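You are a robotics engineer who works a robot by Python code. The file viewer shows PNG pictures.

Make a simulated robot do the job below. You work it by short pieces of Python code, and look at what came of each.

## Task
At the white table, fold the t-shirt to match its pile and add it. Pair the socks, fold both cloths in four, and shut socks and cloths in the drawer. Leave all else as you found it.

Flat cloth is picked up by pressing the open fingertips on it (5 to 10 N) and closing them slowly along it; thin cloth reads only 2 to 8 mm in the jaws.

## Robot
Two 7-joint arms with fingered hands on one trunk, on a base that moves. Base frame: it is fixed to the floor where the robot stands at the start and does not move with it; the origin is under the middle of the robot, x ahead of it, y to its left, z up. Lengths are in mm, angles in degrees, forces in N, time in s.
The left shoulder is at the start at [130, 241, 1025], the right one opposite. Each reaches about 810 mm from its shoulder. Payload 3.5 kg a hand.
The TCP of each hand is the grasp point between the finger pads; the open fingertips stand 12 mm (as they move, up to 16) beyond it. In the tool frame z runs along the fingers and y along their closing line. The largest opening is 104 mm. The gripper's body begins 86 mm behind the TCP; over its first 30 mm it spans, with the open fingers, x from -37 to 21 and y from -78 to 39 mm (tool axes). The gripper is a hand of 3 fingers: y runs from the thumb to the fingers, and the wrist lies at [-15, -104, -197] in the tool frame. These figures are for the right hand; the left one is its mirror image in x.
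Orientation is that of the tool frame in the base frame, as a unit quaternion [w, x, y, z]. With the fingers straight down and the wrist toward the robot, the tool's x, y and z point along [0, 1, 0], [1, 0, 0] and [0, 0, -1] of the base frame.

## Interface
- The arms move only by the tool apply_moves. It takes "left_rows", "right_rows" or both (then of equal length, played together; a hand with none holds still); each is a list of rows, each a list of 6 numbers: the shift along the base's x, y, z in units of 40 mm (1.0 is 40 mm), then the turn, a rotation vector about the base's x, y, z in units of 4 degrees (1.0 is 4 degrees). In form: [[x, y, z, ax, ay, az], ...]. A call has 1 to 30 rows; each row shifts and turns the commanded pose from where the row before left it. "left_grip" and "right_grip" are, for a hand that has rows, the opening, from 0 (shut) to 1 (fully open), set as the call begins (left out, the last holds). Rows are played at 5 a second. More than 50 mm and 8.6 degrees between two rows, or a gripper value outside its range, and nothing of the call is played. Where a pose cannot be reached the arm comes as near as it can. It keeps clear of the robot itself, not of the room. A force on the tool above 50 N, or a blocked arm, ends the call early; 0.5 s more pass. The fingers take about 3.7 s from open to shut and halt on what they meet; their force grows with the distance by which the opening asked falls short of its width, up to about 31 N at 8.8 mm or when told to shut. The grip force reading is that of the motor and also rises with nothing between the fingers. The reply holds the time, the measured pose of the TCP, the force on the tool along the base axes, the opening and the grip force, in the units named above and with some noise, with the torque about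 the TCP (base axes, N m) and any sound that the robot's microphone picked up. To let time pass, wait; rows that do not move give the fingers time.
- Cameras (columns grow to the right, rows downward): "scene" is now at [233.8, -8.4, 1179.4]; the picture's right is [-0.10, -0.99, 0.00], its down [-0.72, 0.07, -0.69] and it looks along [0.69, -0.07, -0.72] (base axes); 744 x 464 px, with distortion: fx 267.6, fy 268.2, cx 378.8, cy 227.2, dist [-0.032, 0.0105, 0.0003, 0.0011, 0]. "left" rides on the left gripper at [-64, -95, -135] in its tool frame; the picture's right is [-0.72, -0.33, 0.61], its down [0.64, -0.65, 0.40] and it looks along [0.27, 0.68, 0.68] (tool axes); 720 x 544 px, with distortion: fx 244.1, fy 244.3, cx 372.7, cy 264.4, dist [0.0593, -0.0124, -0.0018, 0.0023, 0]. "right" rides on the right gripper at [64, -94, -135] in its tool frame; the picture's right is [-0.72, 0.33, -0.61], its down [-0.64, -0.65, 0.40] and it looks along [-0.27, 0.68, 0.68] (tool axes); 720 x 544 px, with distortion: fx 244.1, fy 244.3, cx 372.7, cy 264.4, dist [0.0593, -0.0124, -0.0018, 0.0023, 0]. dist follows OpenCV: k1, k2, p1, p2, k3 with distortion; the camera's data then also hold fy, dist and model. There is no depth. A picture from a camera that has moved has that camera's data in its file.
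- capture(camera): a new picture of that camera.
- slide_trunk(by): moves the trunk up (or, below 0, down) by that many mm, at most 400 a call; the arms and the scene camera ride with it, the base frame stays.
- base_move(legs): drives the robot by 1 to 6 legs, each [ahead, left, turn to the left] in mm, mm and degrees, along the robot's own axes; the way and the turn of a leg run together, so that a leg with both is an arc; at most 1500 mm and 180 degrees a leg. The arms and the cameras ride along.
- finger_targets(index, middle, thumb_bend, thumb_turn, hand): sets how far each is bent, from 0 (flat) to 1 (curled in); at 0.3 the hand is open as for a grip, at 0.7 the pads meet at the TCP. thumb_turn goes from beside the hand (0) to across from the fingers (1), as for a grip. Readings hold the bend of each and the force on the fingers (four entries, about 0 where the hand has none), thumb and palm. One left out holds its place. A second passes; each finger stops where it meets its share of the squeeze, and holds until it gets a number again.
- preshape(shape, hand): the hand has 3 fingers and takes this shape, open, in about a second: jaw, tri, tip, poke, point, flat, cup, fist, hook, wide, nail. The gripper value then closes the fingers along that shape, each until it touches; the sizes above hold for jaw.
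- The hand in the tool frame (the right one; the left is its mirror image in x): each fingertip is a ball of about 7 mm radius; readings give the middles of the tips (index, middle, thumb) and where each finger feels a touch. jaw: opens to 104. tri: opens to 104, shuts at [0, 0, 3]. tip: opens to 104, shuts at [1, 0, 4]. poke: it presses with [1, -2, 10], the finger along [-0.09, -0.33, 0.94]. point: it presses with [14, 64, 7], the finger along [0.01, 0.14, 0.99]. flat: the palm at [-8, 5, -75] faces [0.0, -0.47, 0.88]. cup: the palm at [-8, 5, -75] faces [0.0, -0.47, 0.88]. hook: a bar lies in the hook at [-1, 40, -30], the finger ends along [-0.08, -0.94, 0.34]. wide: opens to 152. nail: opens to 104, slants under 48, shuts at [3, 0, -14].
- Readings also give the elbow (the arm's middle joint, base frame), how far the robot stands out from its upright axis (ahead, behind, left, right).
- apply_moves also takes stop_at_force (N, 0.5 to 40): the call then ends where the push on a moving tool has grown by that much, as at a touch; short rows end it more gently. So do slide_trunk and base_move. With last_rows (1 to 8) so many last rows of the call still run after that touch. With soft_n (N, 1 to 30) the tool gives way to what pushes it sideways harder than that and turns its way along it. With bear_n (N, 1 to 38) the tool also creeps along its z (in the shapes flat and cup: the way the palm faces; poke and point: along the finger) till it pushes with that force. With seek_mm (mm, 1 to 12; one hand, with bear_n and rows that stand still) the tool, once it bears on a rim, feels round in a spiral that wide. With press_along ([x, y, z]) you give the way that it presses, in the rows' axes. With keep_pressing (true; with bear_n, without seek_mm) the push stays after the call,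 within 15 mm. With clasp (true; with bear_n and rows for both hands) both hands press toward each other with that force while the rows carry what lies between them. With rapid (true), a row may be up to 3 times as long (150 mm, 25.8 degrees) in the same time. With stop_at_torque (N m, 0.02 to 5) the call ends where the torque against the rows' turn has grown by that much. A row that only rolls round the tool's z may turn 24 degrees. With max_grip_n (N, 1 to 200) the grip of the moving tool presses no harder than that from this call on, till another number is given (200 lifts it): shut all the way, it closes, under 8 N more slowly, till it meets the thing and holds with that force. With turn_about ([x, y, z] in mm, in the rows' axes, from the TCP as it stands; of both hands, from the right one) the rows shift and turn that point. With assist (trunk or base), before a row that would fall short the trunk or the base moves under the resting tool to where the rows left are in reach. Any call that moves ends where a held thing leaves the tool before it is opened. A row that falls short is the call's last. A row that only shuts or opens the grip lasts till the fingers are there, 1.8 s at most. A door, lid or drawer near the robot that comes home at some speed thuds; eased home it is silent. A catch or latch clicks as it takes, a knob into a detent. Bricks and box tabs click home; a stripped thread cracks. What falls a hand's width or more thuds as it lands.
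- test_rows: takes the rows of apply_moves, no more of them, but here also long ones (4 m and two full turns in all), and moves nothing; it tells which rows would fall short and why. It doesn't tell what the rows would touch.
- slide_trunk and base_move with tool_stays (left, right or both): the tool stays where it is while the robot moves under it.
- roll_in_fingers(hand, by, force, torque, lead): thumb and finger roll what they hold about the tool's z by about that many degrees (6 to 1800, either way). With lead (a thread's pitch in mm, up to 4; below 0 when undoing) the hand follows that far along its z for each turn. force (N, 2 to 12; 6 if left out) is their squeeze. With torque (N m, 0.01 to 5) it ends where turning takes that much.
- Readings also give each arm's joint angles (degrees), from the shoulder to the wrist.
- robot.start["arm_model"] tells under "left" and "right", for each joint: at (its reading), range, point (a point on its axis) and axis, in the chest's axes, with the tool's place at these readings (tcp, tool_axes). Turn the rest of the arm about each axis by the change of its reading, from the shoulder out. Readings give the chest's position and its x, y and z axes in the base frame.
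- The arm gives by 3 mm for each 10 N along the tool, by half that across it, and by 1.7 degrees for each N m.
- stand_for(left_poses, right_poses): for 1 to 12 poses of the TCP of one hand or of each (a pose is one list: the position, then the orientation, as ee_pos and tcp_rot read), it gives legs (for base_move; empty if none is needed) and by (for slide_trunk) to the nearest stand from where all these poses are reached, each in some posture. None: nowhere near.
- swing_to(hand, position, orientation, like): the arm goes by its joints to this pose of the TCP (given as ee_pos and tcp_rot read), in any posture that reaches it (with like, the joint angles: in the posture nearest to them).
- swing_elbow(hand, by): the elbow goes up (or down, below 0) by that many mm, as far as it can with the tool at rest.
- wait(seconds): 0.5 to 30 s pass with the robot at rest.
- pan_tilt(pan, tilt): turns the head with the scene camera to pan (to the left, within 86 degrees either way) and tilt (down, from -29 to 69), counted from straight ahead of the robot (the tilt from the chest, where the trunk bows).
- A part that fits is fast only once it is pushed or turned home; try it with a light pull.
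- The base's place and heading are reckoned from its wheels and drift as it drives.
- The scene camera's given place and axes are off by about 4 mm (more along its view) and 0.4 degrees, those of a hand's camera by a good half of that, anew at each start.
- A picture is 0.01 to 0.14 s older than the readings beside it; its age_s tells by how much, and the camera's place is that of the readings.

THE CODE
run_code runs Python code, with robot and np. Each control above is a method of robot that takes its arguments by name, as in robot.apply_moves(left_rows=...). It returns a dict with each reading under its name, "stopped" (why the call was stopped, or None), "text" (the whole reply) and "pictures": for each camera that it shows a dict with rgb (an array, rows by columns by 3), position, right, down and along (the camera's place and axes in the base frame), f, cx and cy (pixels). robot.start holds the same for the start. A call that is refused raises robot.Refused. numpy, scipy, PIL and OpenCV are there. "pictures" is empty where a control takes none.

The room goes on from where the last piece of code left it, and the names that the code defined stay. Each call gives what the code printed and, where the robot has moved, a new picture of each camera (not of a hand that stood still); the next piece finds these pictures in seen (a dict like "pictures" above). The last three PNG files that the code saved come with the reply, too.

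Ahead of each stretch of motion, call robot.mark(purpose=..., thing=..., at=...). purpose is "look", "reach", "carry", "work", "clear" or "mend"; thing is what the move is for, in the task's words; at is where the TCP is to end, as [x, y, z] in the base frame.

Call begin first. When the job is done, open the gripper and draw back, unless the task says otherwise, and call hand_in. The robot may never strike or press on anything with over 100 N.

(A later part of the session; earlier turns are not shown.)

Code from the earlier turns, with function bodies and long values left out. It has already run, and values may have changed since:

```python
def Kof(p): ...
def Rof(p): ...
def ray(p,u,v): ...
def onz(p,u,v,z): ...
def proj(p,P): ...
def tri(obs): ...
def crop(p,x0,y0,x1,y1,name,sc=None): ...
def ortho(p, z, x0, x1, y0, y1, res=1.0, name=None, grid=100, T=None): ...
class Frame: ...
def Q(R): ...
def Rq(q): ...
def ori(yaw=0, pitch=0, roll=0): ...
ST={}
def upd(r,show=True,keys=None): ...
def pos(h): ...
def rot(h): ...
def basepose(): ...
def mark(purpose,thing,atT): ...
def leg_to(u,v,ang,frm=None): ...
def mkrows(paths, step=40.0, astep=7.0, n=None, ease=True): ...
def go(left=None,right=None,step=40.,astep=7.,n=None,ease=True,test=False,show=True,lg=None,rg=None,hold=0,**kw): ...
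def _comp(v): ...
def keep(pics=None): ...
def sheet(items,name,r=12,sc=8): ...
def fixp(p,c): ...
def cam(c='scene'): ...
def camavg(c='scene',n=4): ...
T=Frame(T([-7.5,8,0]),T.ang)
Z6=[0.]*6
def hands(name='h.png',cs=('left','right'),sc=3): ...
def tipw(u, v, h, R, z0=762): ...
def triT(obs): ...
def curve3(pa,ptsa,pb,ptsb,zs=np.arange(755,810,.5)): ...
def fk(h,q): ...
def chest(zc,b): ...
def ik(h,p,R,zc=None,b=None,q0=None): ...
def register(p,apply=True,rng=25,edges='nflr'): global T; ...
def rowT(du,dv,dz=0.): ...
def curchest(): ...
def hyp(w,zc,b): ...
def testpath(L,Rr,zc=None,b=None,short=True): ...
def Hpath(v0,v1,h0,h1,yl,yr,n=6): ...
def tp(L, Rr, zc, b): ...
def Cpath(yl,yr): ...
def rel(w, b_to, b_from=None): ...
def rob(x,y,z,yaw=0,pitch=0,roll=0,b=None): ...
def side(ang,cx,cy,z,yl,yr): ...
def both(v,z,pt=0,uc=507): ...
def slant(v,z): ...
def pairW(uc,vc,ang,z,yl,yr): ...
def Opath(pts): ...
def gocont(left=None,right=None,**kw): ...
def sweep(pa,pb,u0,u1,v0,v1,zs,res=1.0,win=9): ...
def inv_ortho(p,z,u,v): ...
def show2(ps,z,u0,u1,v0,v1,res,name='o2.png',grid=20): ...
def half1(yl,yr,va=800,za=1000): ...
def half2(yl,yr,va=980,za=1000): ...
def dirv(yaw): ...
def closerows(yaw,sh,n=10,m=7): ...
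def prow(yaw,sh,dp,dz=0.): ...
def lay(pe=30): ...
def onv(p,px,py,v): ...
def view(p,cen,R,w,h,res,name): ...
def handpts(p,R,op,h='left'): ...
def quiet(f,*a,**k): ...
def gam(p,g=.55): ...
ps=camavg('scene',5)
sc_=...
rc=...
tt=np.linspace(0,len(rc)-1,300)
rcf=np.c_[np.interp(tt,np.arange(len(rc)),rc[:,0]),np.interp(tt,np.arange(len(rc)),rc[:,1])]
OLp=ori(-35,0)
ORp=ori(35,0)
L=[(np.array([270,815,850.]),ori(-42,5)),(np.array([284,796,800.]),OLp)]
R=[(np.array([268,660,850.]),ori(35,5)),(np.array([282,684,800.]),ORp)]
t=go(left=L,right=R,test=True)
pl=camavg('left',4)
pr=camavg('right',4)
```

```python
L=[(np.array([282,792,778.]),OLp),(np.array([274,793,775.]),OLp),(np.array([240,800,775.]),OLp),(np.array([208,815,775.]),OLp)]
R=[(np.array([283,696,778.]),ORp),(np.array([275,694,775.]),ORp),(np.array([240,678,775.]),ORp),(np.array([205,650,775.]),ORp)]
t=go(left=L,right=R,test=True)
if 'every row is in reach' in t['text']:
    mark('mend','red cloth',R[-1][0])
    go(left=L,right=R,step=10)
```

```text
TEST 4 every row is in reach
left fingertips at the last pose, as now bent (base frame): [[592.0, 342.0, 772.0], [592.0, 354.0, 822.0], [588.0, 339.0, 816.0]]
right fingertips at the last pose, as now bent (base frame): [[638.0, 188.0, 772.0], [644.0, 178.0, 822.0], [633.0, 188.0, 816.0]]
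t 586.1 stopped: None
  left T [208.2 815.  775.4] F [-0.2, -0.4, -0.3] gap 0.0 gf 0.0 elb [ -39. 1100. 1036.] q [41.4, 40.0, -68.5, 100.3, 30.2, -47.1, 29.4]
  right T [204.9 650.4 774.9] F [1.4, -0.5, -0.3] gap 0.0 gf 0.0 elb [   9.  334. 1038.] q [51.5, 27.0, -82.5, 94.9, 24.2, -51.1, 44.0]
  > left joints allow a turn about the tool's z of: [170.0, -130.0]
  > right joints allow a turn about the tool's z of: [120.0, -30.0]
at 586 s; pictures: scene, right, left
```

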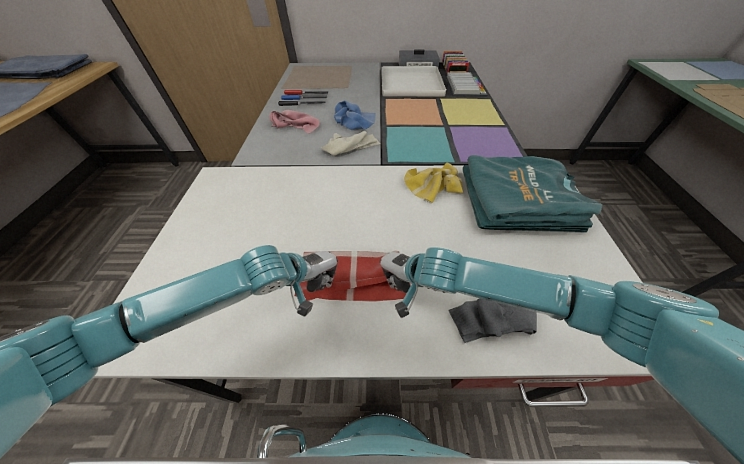

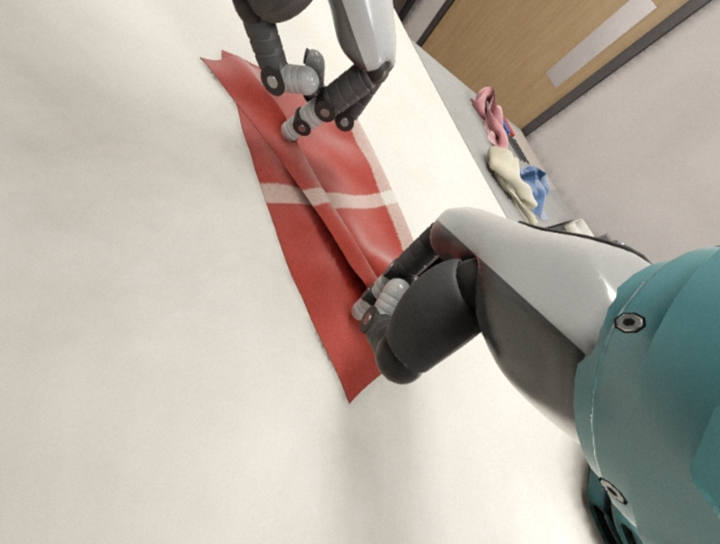

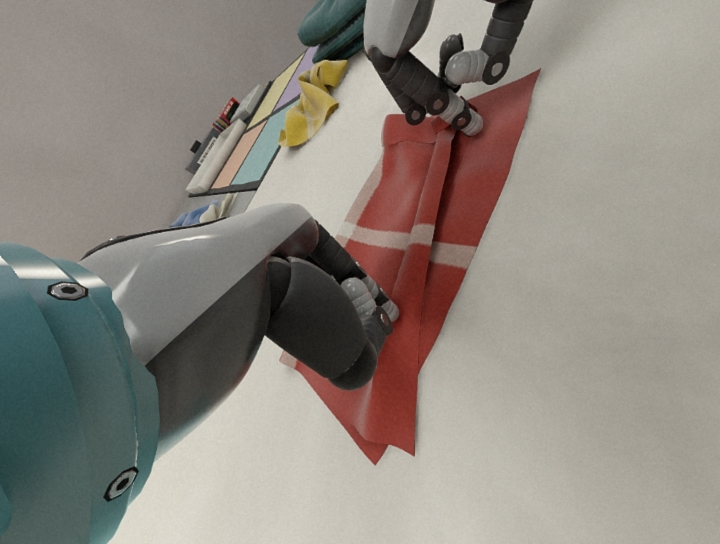

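```python
pl=camavg('left',4); pr=camavg('right',4); ps=camavg('scene',4)
crop(gam(pl,.75),270,50,560,480,'c2.png'); crop(gam(pr,.9),190,40,430,420,'c3.png'); show2([ps],764,110,380,560,920,.35,'o.png',grid=50)
```

```text
at 586 s; pictures: c2.png, c3.png, o.png
```

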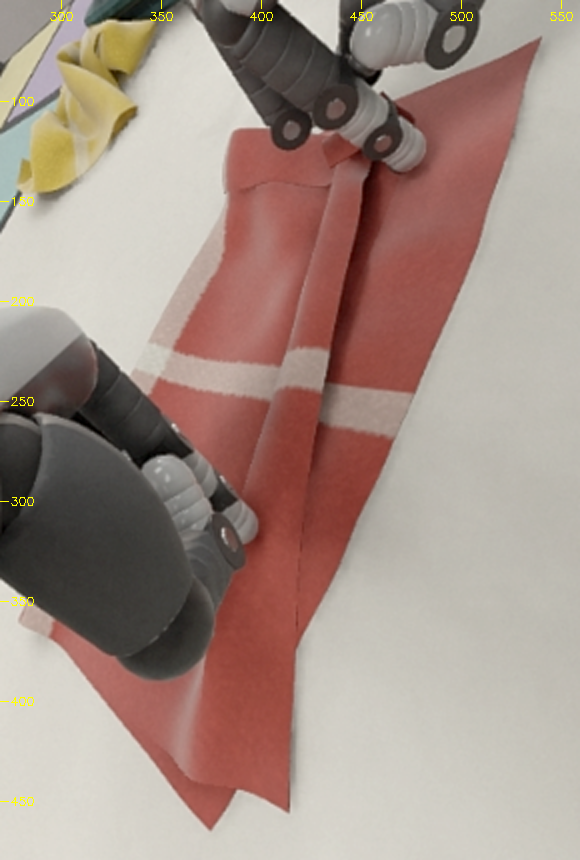

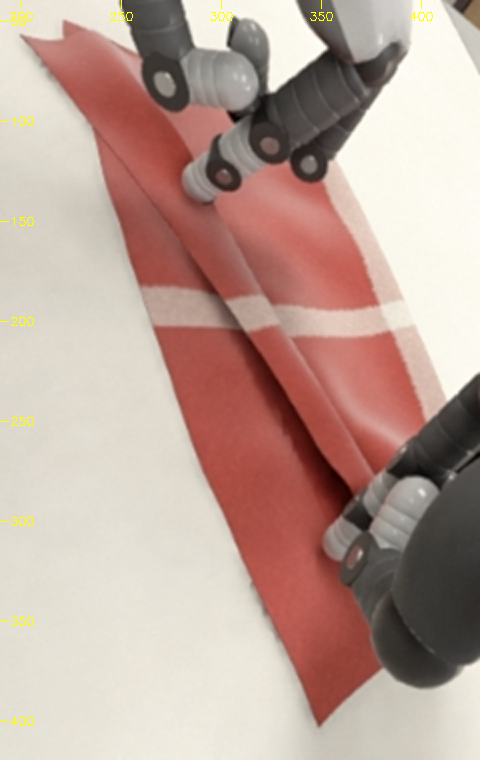

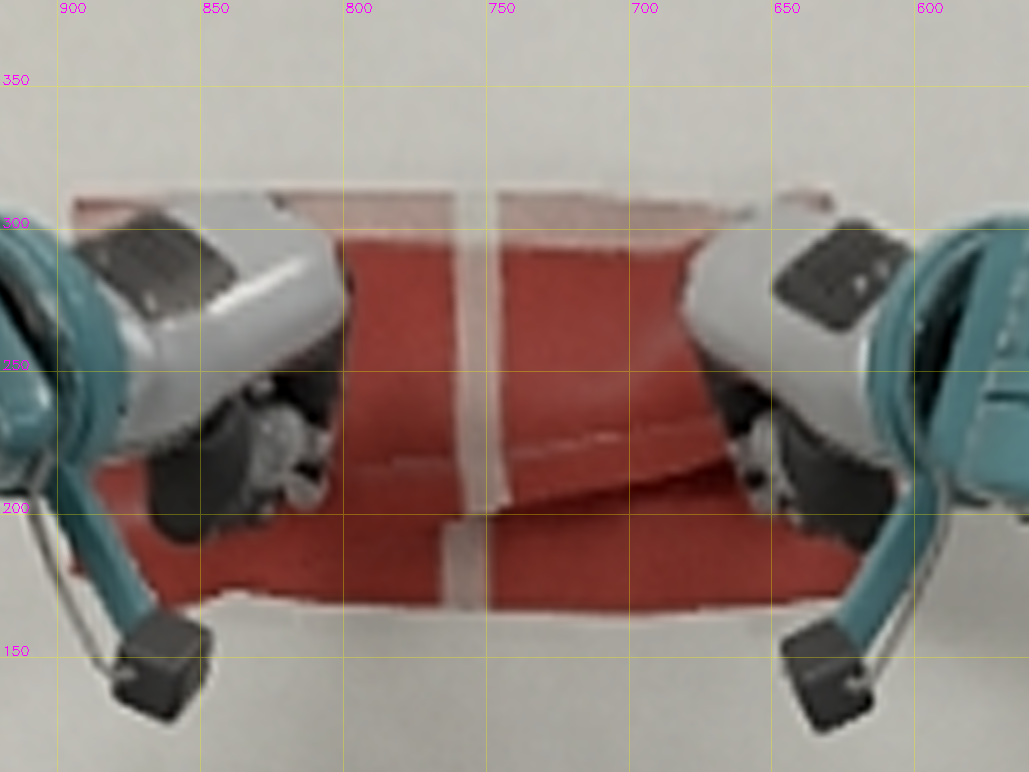

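```python
L=[(np.array([210,815,796.]),OLp),(np.array([288,752,798.]),ori(-45,5)),(np.array([296,745,778.]),ori(-45,5))]
R=[(np.array([198,645,800.]),ORp),(np.array([190,622,835.]),ori(40,8)),(np.array([188,615,845.]),ori(42,10))]
t=go(left=L,right=R,test=True)
if 'every row is in reach' in t['text']:
    mark('mend','red cloth',L[-1][0])
    go(left=L,right=R,step=20)
    pl=camavg('left',4); pr=camavg('right',4); ps=camavg('scene',4)
    show2([ps,pl,pr],768,140,340,590,770,.38,'o.png',grid=20)
```

```text
TEST 5 every row is in reach
left fingertips at the last pose, as now bent (base frame): [[697.0, 302.0, 775.0], [695.0, 316.0, 824.0], [689.0, 302.0, 818.0]]
right fingertips at the last pose, as now bent (base frame): [[633.0, 150.0, 842.0], [635.0, 132.0, 891.0], [624.0, 142.0, 885.0]]
t 588.4 stopped: None
  left T [295.6 745.3 778.7] F [-0.6, -0.5, -0.8] gap 0.0 gf 0.0 elb [  25. 1025. 1045.] q [53.1, 24.2, -72.6, 73.4, 50.9, -35.3, 3.9]
  right T [188.3 614.4 845.4] F [0.7, -0.8, -1.0] gap 0.0 gf 0.1 elb [ -18.  261. 1071.] q [52.3, 42.9, -80.7, 113.8, 22.9, -44.1, 42.2]
  > left joints allow a turn about the tool's z of: [50.0, -120.0]
  > right joints allow a turn about the tool's z of: [110.0, -30.0]
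at 588 s; pictures: scene, right, left, o.png
```

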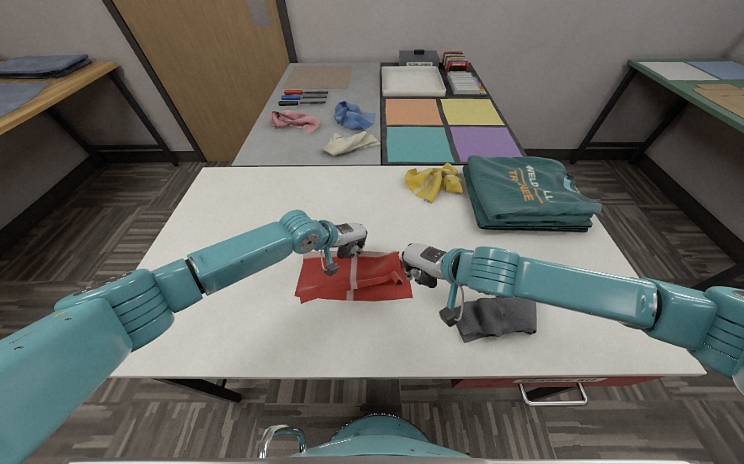

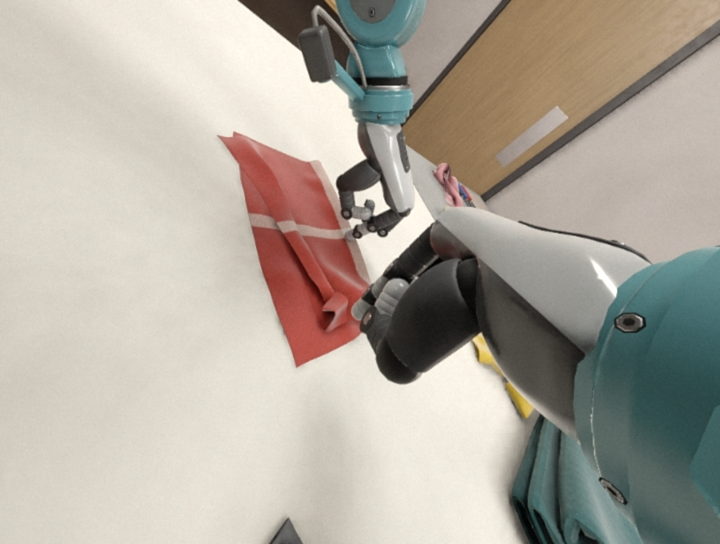

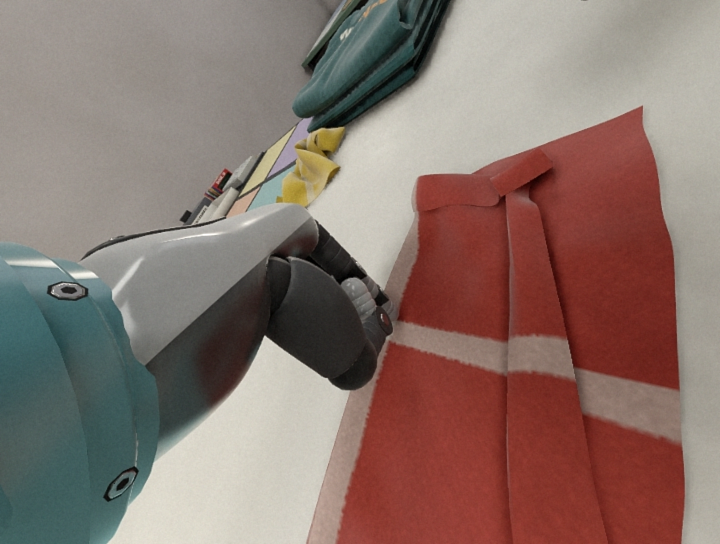

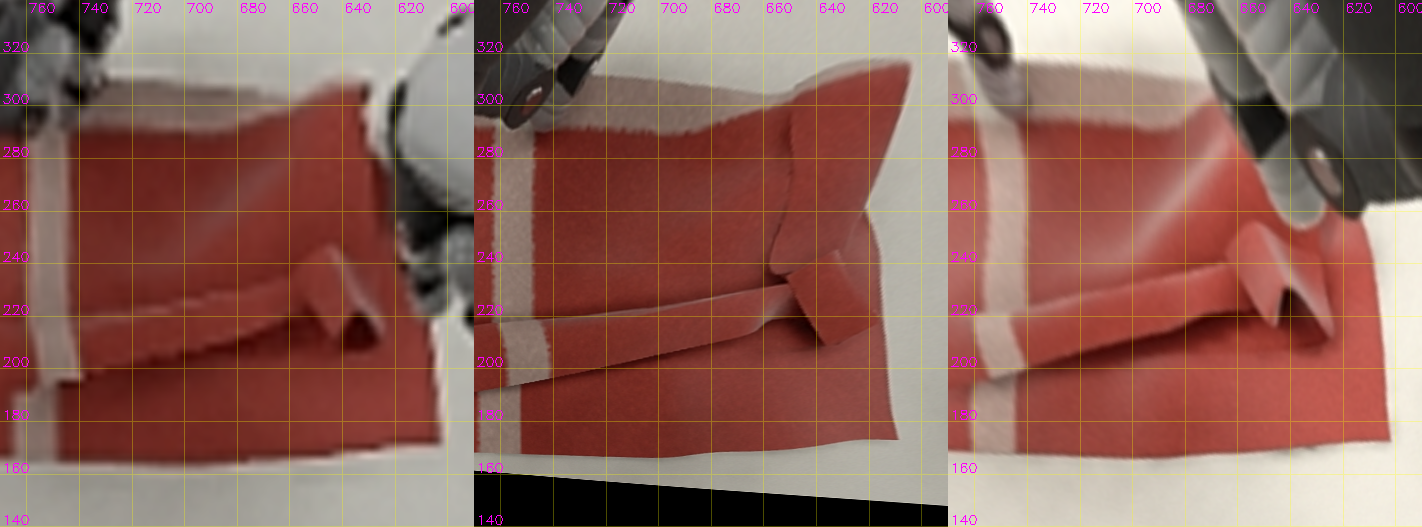

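```python
crop(gam(pl,.75),400,130,580,260,'c2.png'); crop(gam(pr,.9),295,265,375,345,'c3.png'); crop(gam(ps,.75),370,245,420,305,'c1.png')
```

```text
at 588 s; pictures: c2.png, c3.png, c1.png
```

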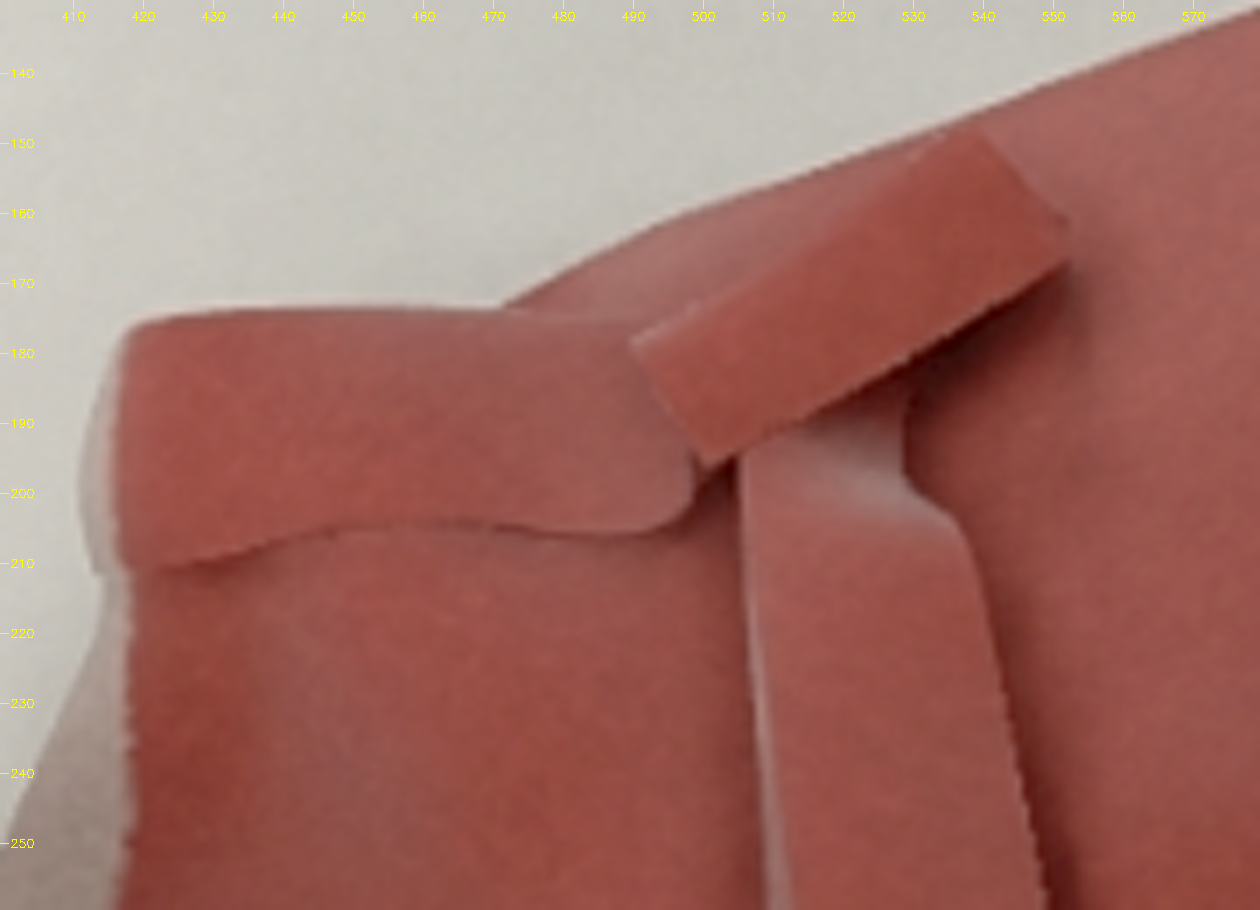

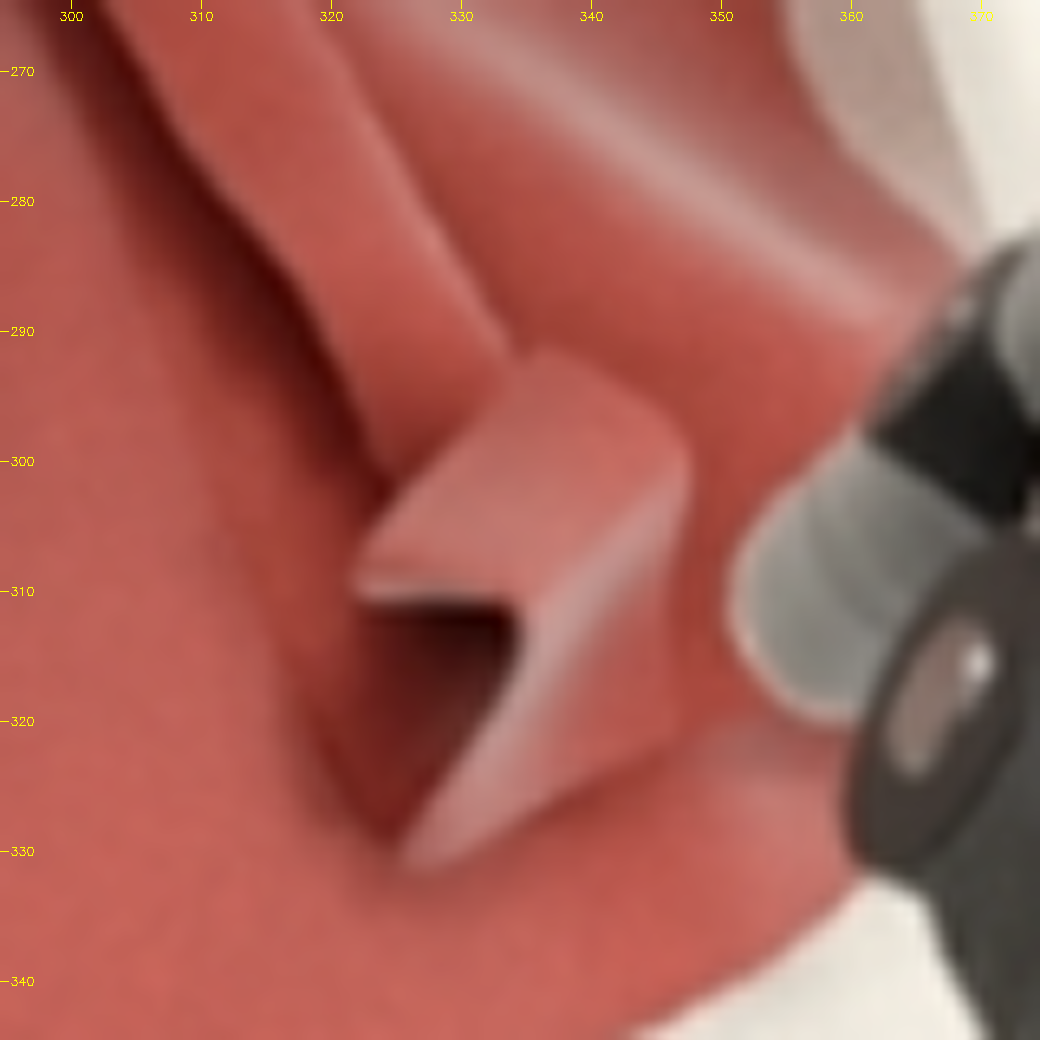

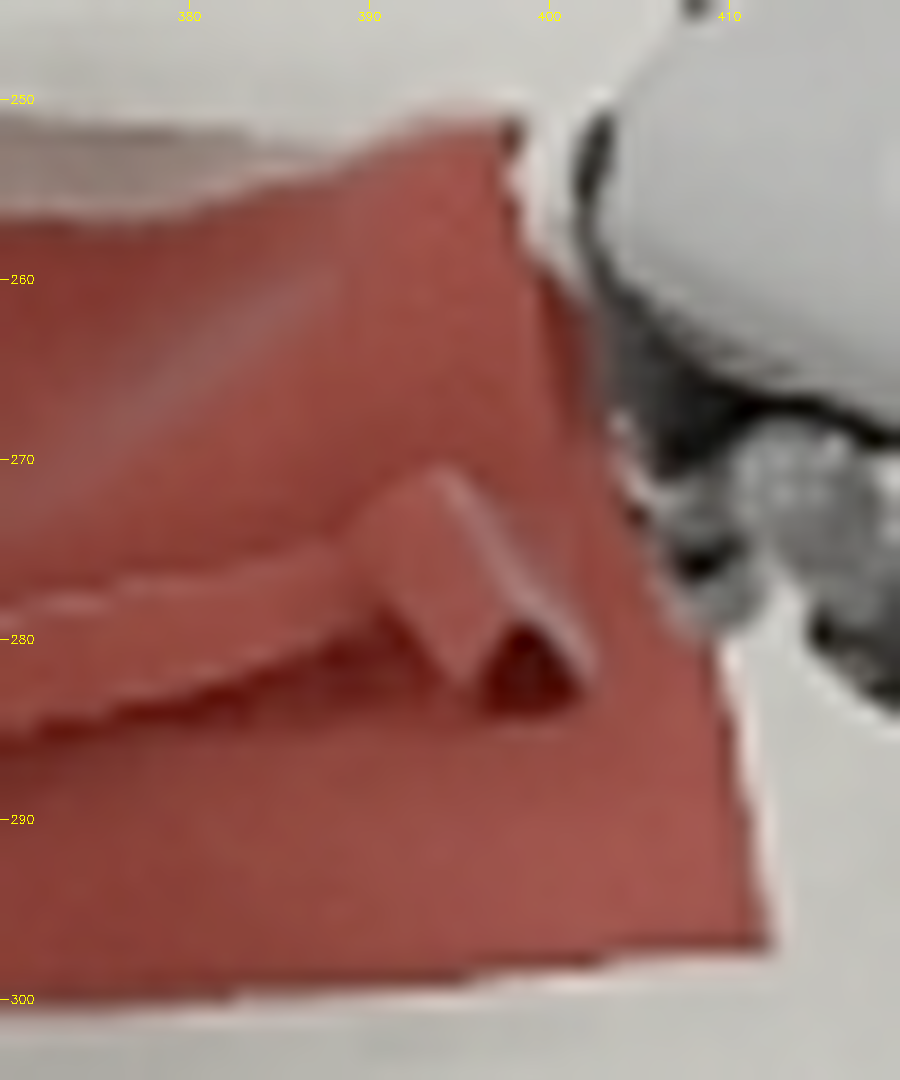

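```python
print('A2',triT([(pl,552,165),(pr,322,310)]),'A3',triT([(pl,501,196),(pr,336,291)]))
print('apex near',triT([(pl,538,147),(pr,335,312)]),'apex far',triT([(pl,489.5,179),(pr,347.5,300)]))
print('base near',triT([(ps,402.5,282.5),(pr,326,331)]))
print('band edge',triT([(pl,537,205),(pr,317,286)]), triT([(pl,568,337),(pr,283,233)]))
print('D',triT([(pl,642,106),(pr,297,366)]))
t=go(right=[(np.array([208,660,800.]),ori(65,0)),(np.array([210,662,775.]),ori(70,0)),(np.array([222,585,776.]),ori(70,0))],test=True)
```

```text
A2 (array([207.9, 643.2, 776.7]), [1.1, 1.1]) A3 (array([231.4, 660.5, 779.1]), [1.3, 1.3])
apex near (array([213.7, 635.9, 786.3]), [1.3, 1.3]) apex far (array([239.1, 647.3, 782.7]), [1.2, 1.2])
base near (array([212.1, 624.3, 768.1]), [0.3, 0.3])
band edge (array([212.6, 669.7, 775.7]), [1.1, 1.1]) (array([197.8, 739.6, 769.1]), [2.0, 2.0])
D (array([174.3, 603.5, 764.1]), [1.6, 1.6])
TEST 8 every row is in reach
right fingertips at the last pose, as now bent (base frame): [[673.0, 131.0, 773.0], [684.0, 125.0, 823.0], [669.0, 127.0, 817.0]]
at 588 s; pictures: scene
```

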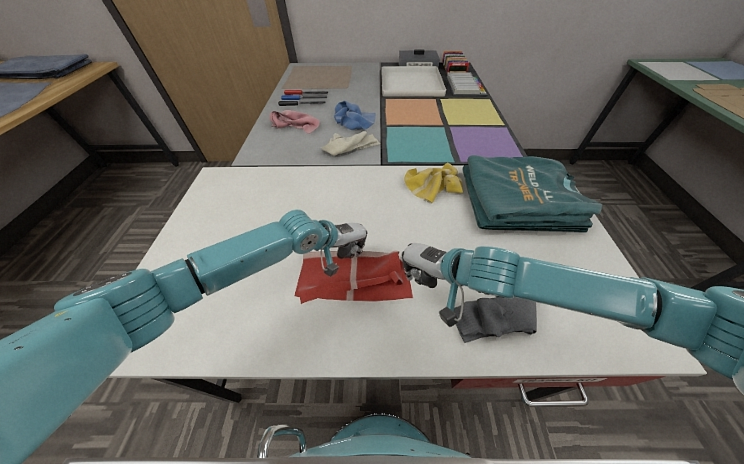

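```python
mark('mend','red cloth',pos('left')-[0,0,6])
r=upd(robot.apply_moves(left_rows=[Z6]*4,bear_n=4,keep_pressing=True))
O=ori(70,-5)
W=[(np.array([198,660,800.]),ori(62,0)),(np.array([200,662,775.]),O),(np.array([212,644,775.]),O),(np.array([222,622,777.]),O),(np.array([226,596,779.]),O)]
mark('mend','red cloth',W[-1][0])
go(right=W[:2],step=22,show=False); go(right=W[2:],step=9)
pl=camavg('left',4); pr=camavg('right',4); ps=camavg('scene',4)
crop(gam(pl,.75),390,70,660,280,'c2.png'); crop(gam(pr,.9),230,200,420,400,'c3.png')
```

```text
t 589.6 stopped: None
  left T [295.2 747.2 771.4] F [-0.4, -0.6, 1.0] gap 0.0 gf 0.1 elb [  23. 1023. 1042.] q [52.6, 23.9, -72.7, 72.2, 51.3, -34.1, 2.9]
  right T [188.2 614.6 845.3] F [0.5, -1.4, -0.9] gap 0.0 gf 0.0 elb [ -18.  261. 1070.] q [52.3, 42.8, -80.7, 113.7, 23.0, -44.1, 42.2]
  > left_mean force: [-0.49, -0.73, -0.39]
  > left_still pressing with: 4
  > right_mean force: [0.34, -1.12, -1.18]
  > left joints allow a turn about the tool's z of: [50.0, -120.0]
t 593.8 stopped: None
  left T [294.4 747.6 770.8] F [-1.4, -0.4, 4.7] gap 0.0 gf 0.1 elb [  22. 1024. 1042.] q [52.4, 24.0, -72.7, 72.1, 51.4, -33.8, 2.8]
  right T [226.3 596.3 778.9] F [1.8, -1.2, -2.1] gap 0.0 gf 0.2 elb [  49.  317. 1108.] q [69.7, 30.3, -98.5, 80.5, 82.2, -35.1, -22.3]
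  > left_still pressing with: 4
  > right joints allow a turn about the tool's z of: [0.0, -60.0]
at 594 s; pictures: scene, right, left, c2.png, c3.png
```

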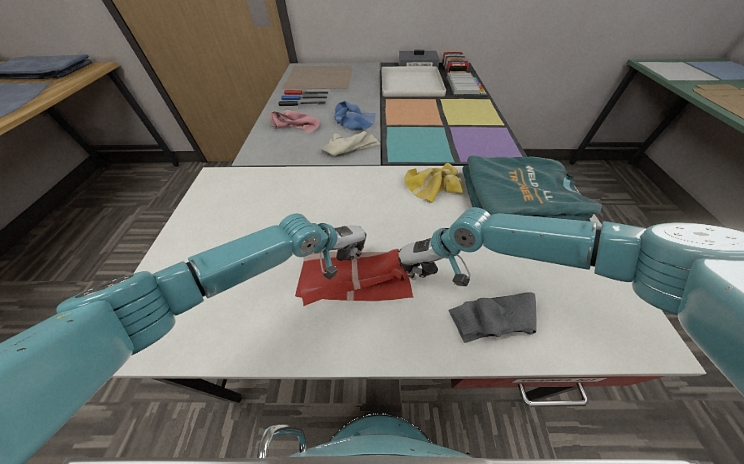

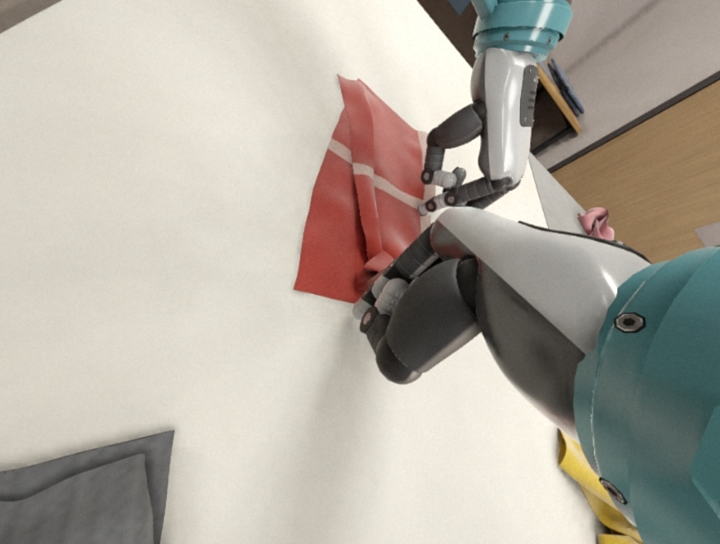

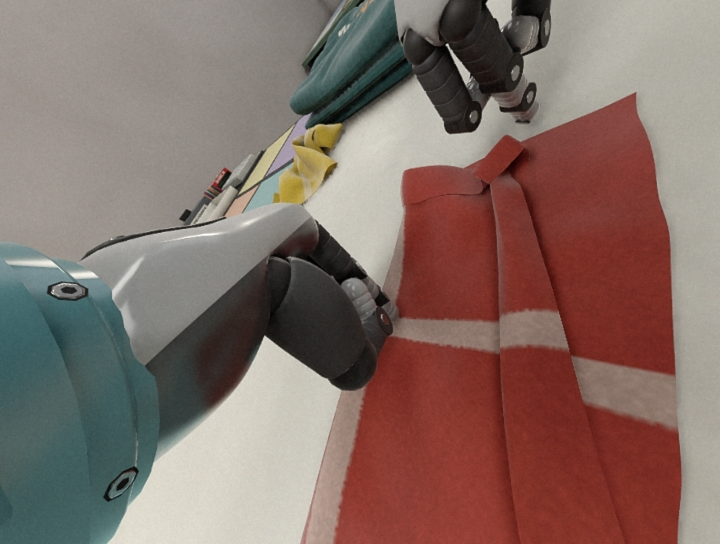

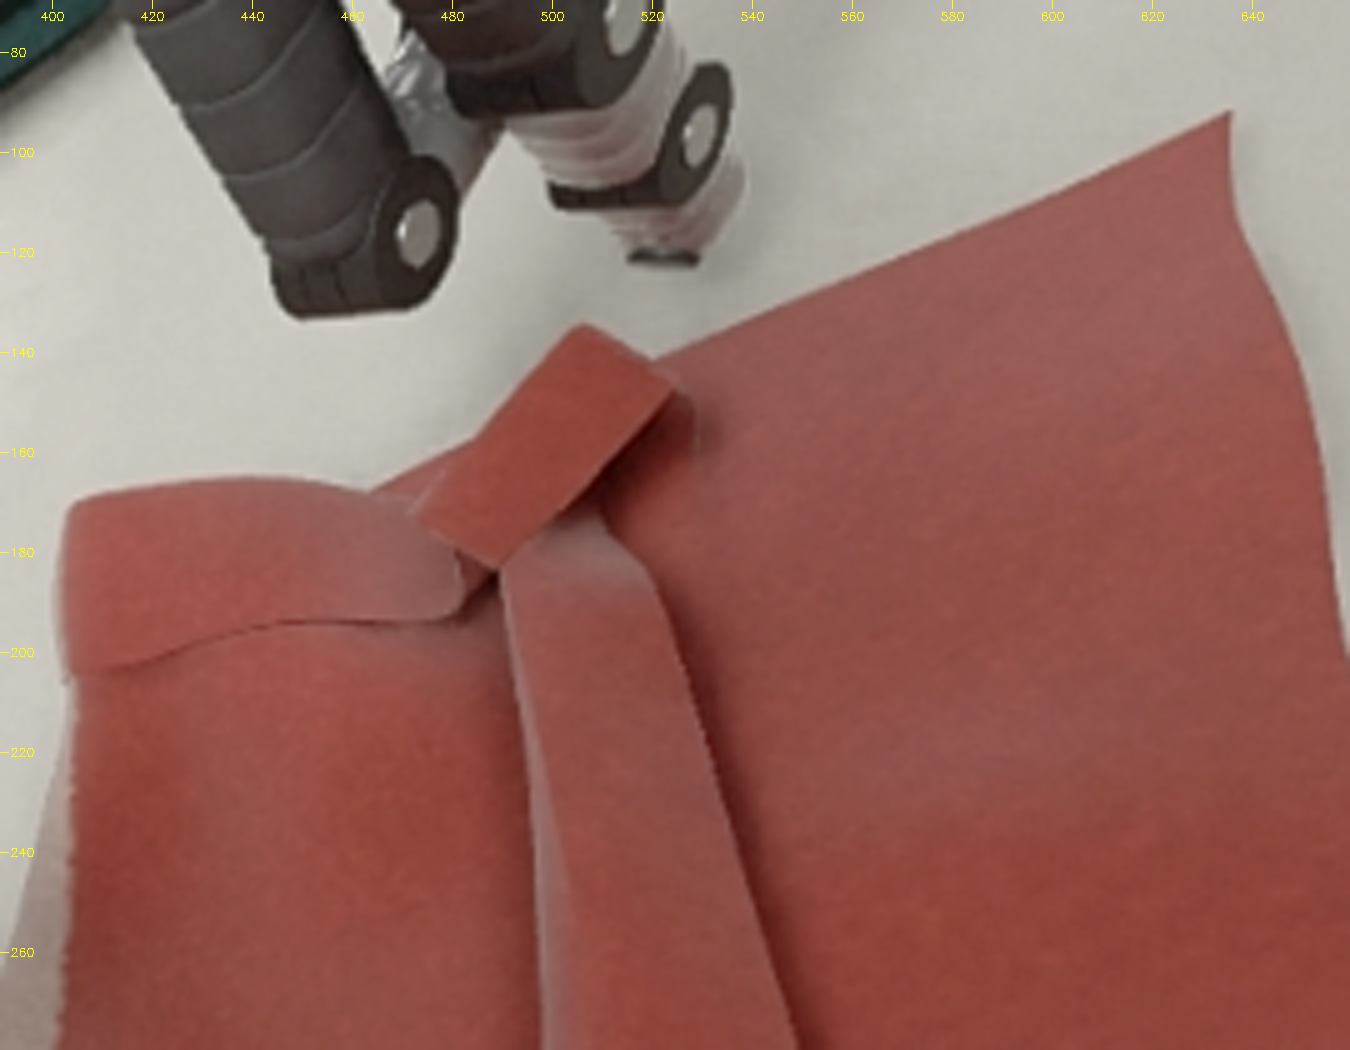

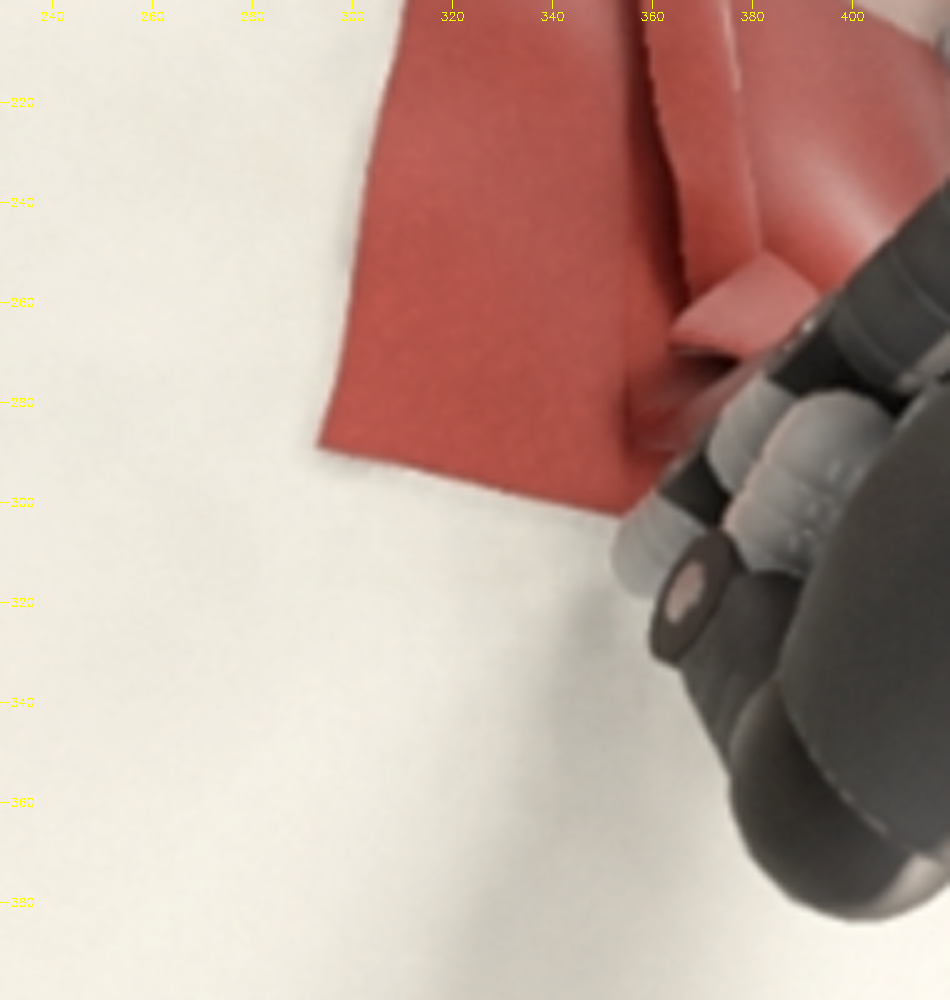

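```python
L=[(np.array([294,750,784.]),ori(-45,8)),(np.array([290,782,786.]),ori(-48,22)),(np.array([289,785,775.]),ori(-48,22))]
R=[(np.array([230,592,815.]),ori(66,0)),(np.array([250,650,822.]),ori(64,0)),(np.array([262,692,800.]),ori(66,0))]
t=go(left=L,right=R,test=True)
if 'every row is in reach' in t['text']:
    mark('mend','red cloth',R[-1][0])
    go(left=L,right=R,step=22,show=False)
    r=upd(robot.apply_moves(left_rows=[Z6]*4,bear_n=4,keep_pressing=True))
    pl=camavg('left',4); pr=camavg('right',4); ps=camavg('scene',4)
    crop(gam(pl,.75),390,100,620,320,'c2.png'); crop(gam(pr,.9),230,250,460,500,'c3.png')
```

```text
TEST 6 every row is in reach
left fingertips at the last pose, as now bent (base frame): [[679.0, 338.0, 770.0], [665.0, 358.0, 815.0], [660.0, 344.0, 809.0]]
right fingertips at the last pose, as now bent (base frame): [[679.0, 244.0, 797.0], [689.0, 238.0, 847.0], [674.0, 241.0, 841.0]]
t 597.0 stopped: None
  left T [290.2 785.4 769.8] F [-1.9, -1.3, 5.1] gap 0.0 gf 0.1 elb [  11. 1078. 1065.] q [56.1, 35.3, -90.4, 74.7, 75.2, -1.2, -13.3]
  right T [261.  691.7 800.3] F [1.7, -1.5, -1.3] gap 0.0 gf 0.2 elb [  73.  387. 1105.] q [71.0, 16.4, -96.9, 69.4, 81.0, -33.0, -14.7]
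  > left_mean force: [-1.11, -0.81, 1.49]
  > left_still pressing with: 4
  > right_mean force: [1.45, -1.3, -1.24]
  > left joints allow a turn about the tool's z of: [0.0, 0.0]
at 597 s; pictures: scene, right, left, c2.png, c3.png
```

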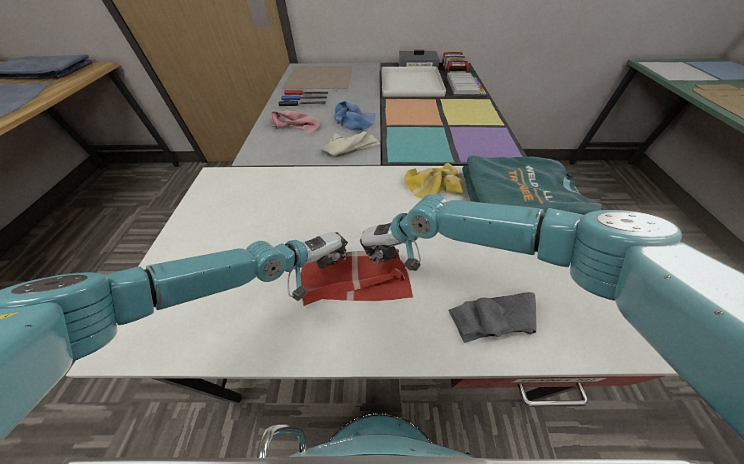

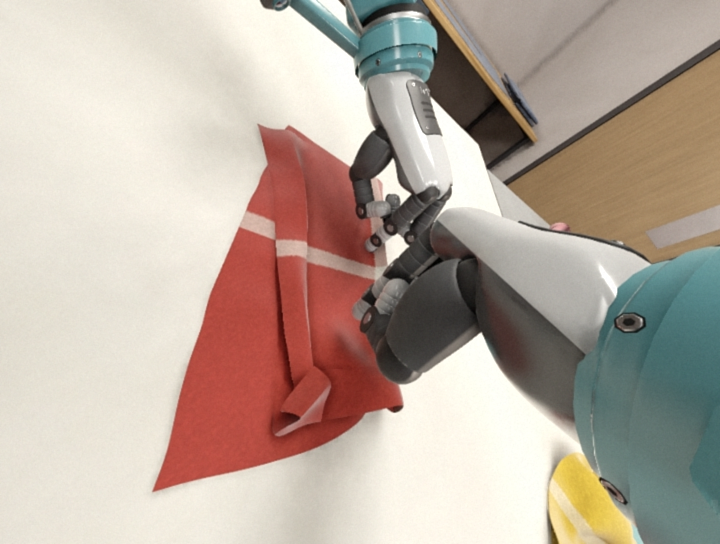

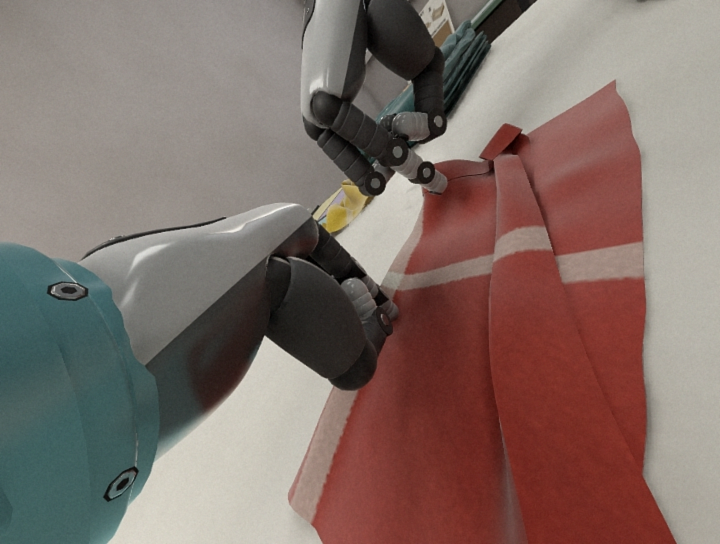

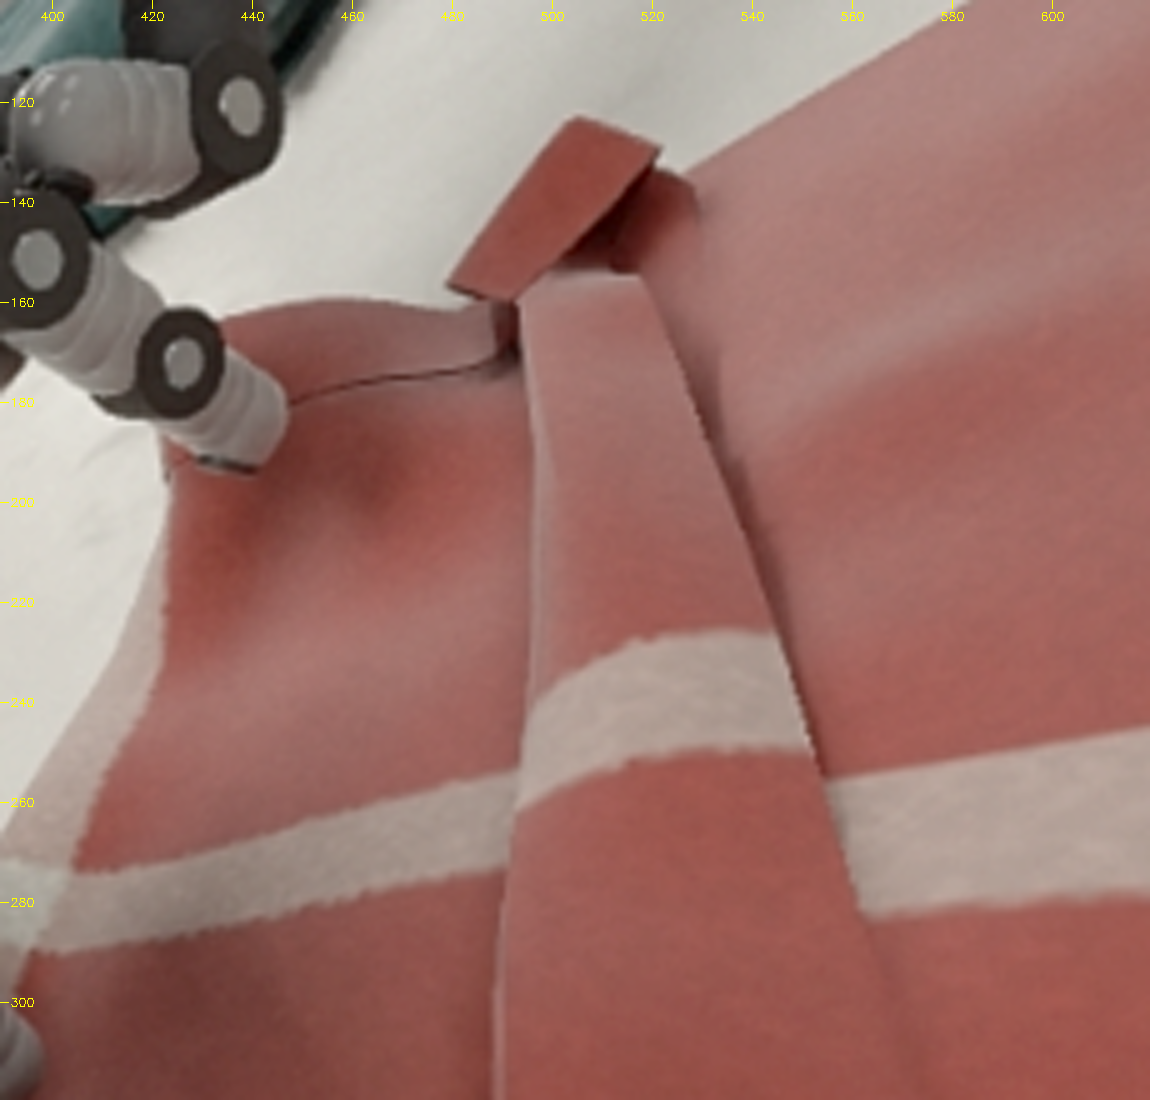

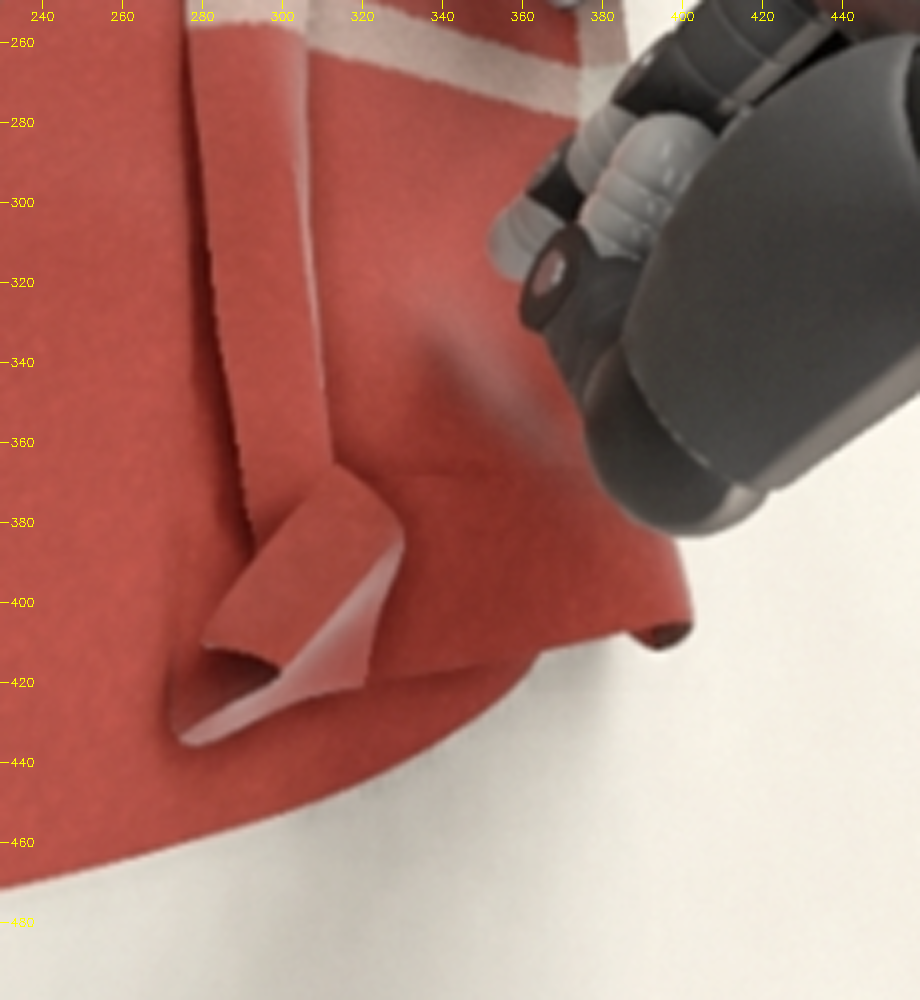

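```python
print(triT([(pl,455,159),(pr,350,414)]), 'edge pts',[T.inv(onz(pr,x,y,z)).round() for x,y,z in[(322,420,768),(350,414,773),(385,408,778),(400,405,782),(360,414,762)]])
O=ori(66,0)
mark('mend','red cloth',[270,600,772])
go(right=[(np.array([268,650,802.]),O),(np.array([270,637,792.]),O),(np.array([270,636,776.]),O)],step=18,show=False)
r=upd(robot.apply_moves(right_rows=[Z6]*3+[rowT(-.5,-6)]*6,bear_n=3))
pl=camavg('left',4); pr=camavg('right',4)
crop(gam(pl,.75),380,70,660,320,'c2.png'); crop(gam(pr,.9),230,170,460,420,'c3.png')
```

```text
(array([269.4, 631.2, 781.6]), [3.1, 3.1]) edge pts [array([253., 627., 768.]), array([271., 630., 773.]), array([298., 634., 778.]), array([309., 636., 782.]), array([287., 631., 762.])]
t 600.9 stopped: None
  left T [289.8 785.3 769.9] F [-1.3, -0.5, 4.4] gap 0.0 gf 0.2 elb [  10. 1078. 1064.] q [55.7, 35.3, -89.6, 74.9, 74.8, -1.8, -13.4]
  right T [266.6 597.4 770.4] F [0.4, -0.7, 0.6] gap 0.0 gf 0.1 elb [  46.  332. 1088.] q [65.0, 27.3, -91.1, 69.0, 90.5, -33.0, -35.1]
  > left_still pressing with: 4
  > right_touch: [[4.9, 1.1, 10.4], -, -]
  > right joints allow a turn about the tool's z of: [0.0, -40.0]
at 601 s; pictures: scene, right, c2.png, c3.png
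```

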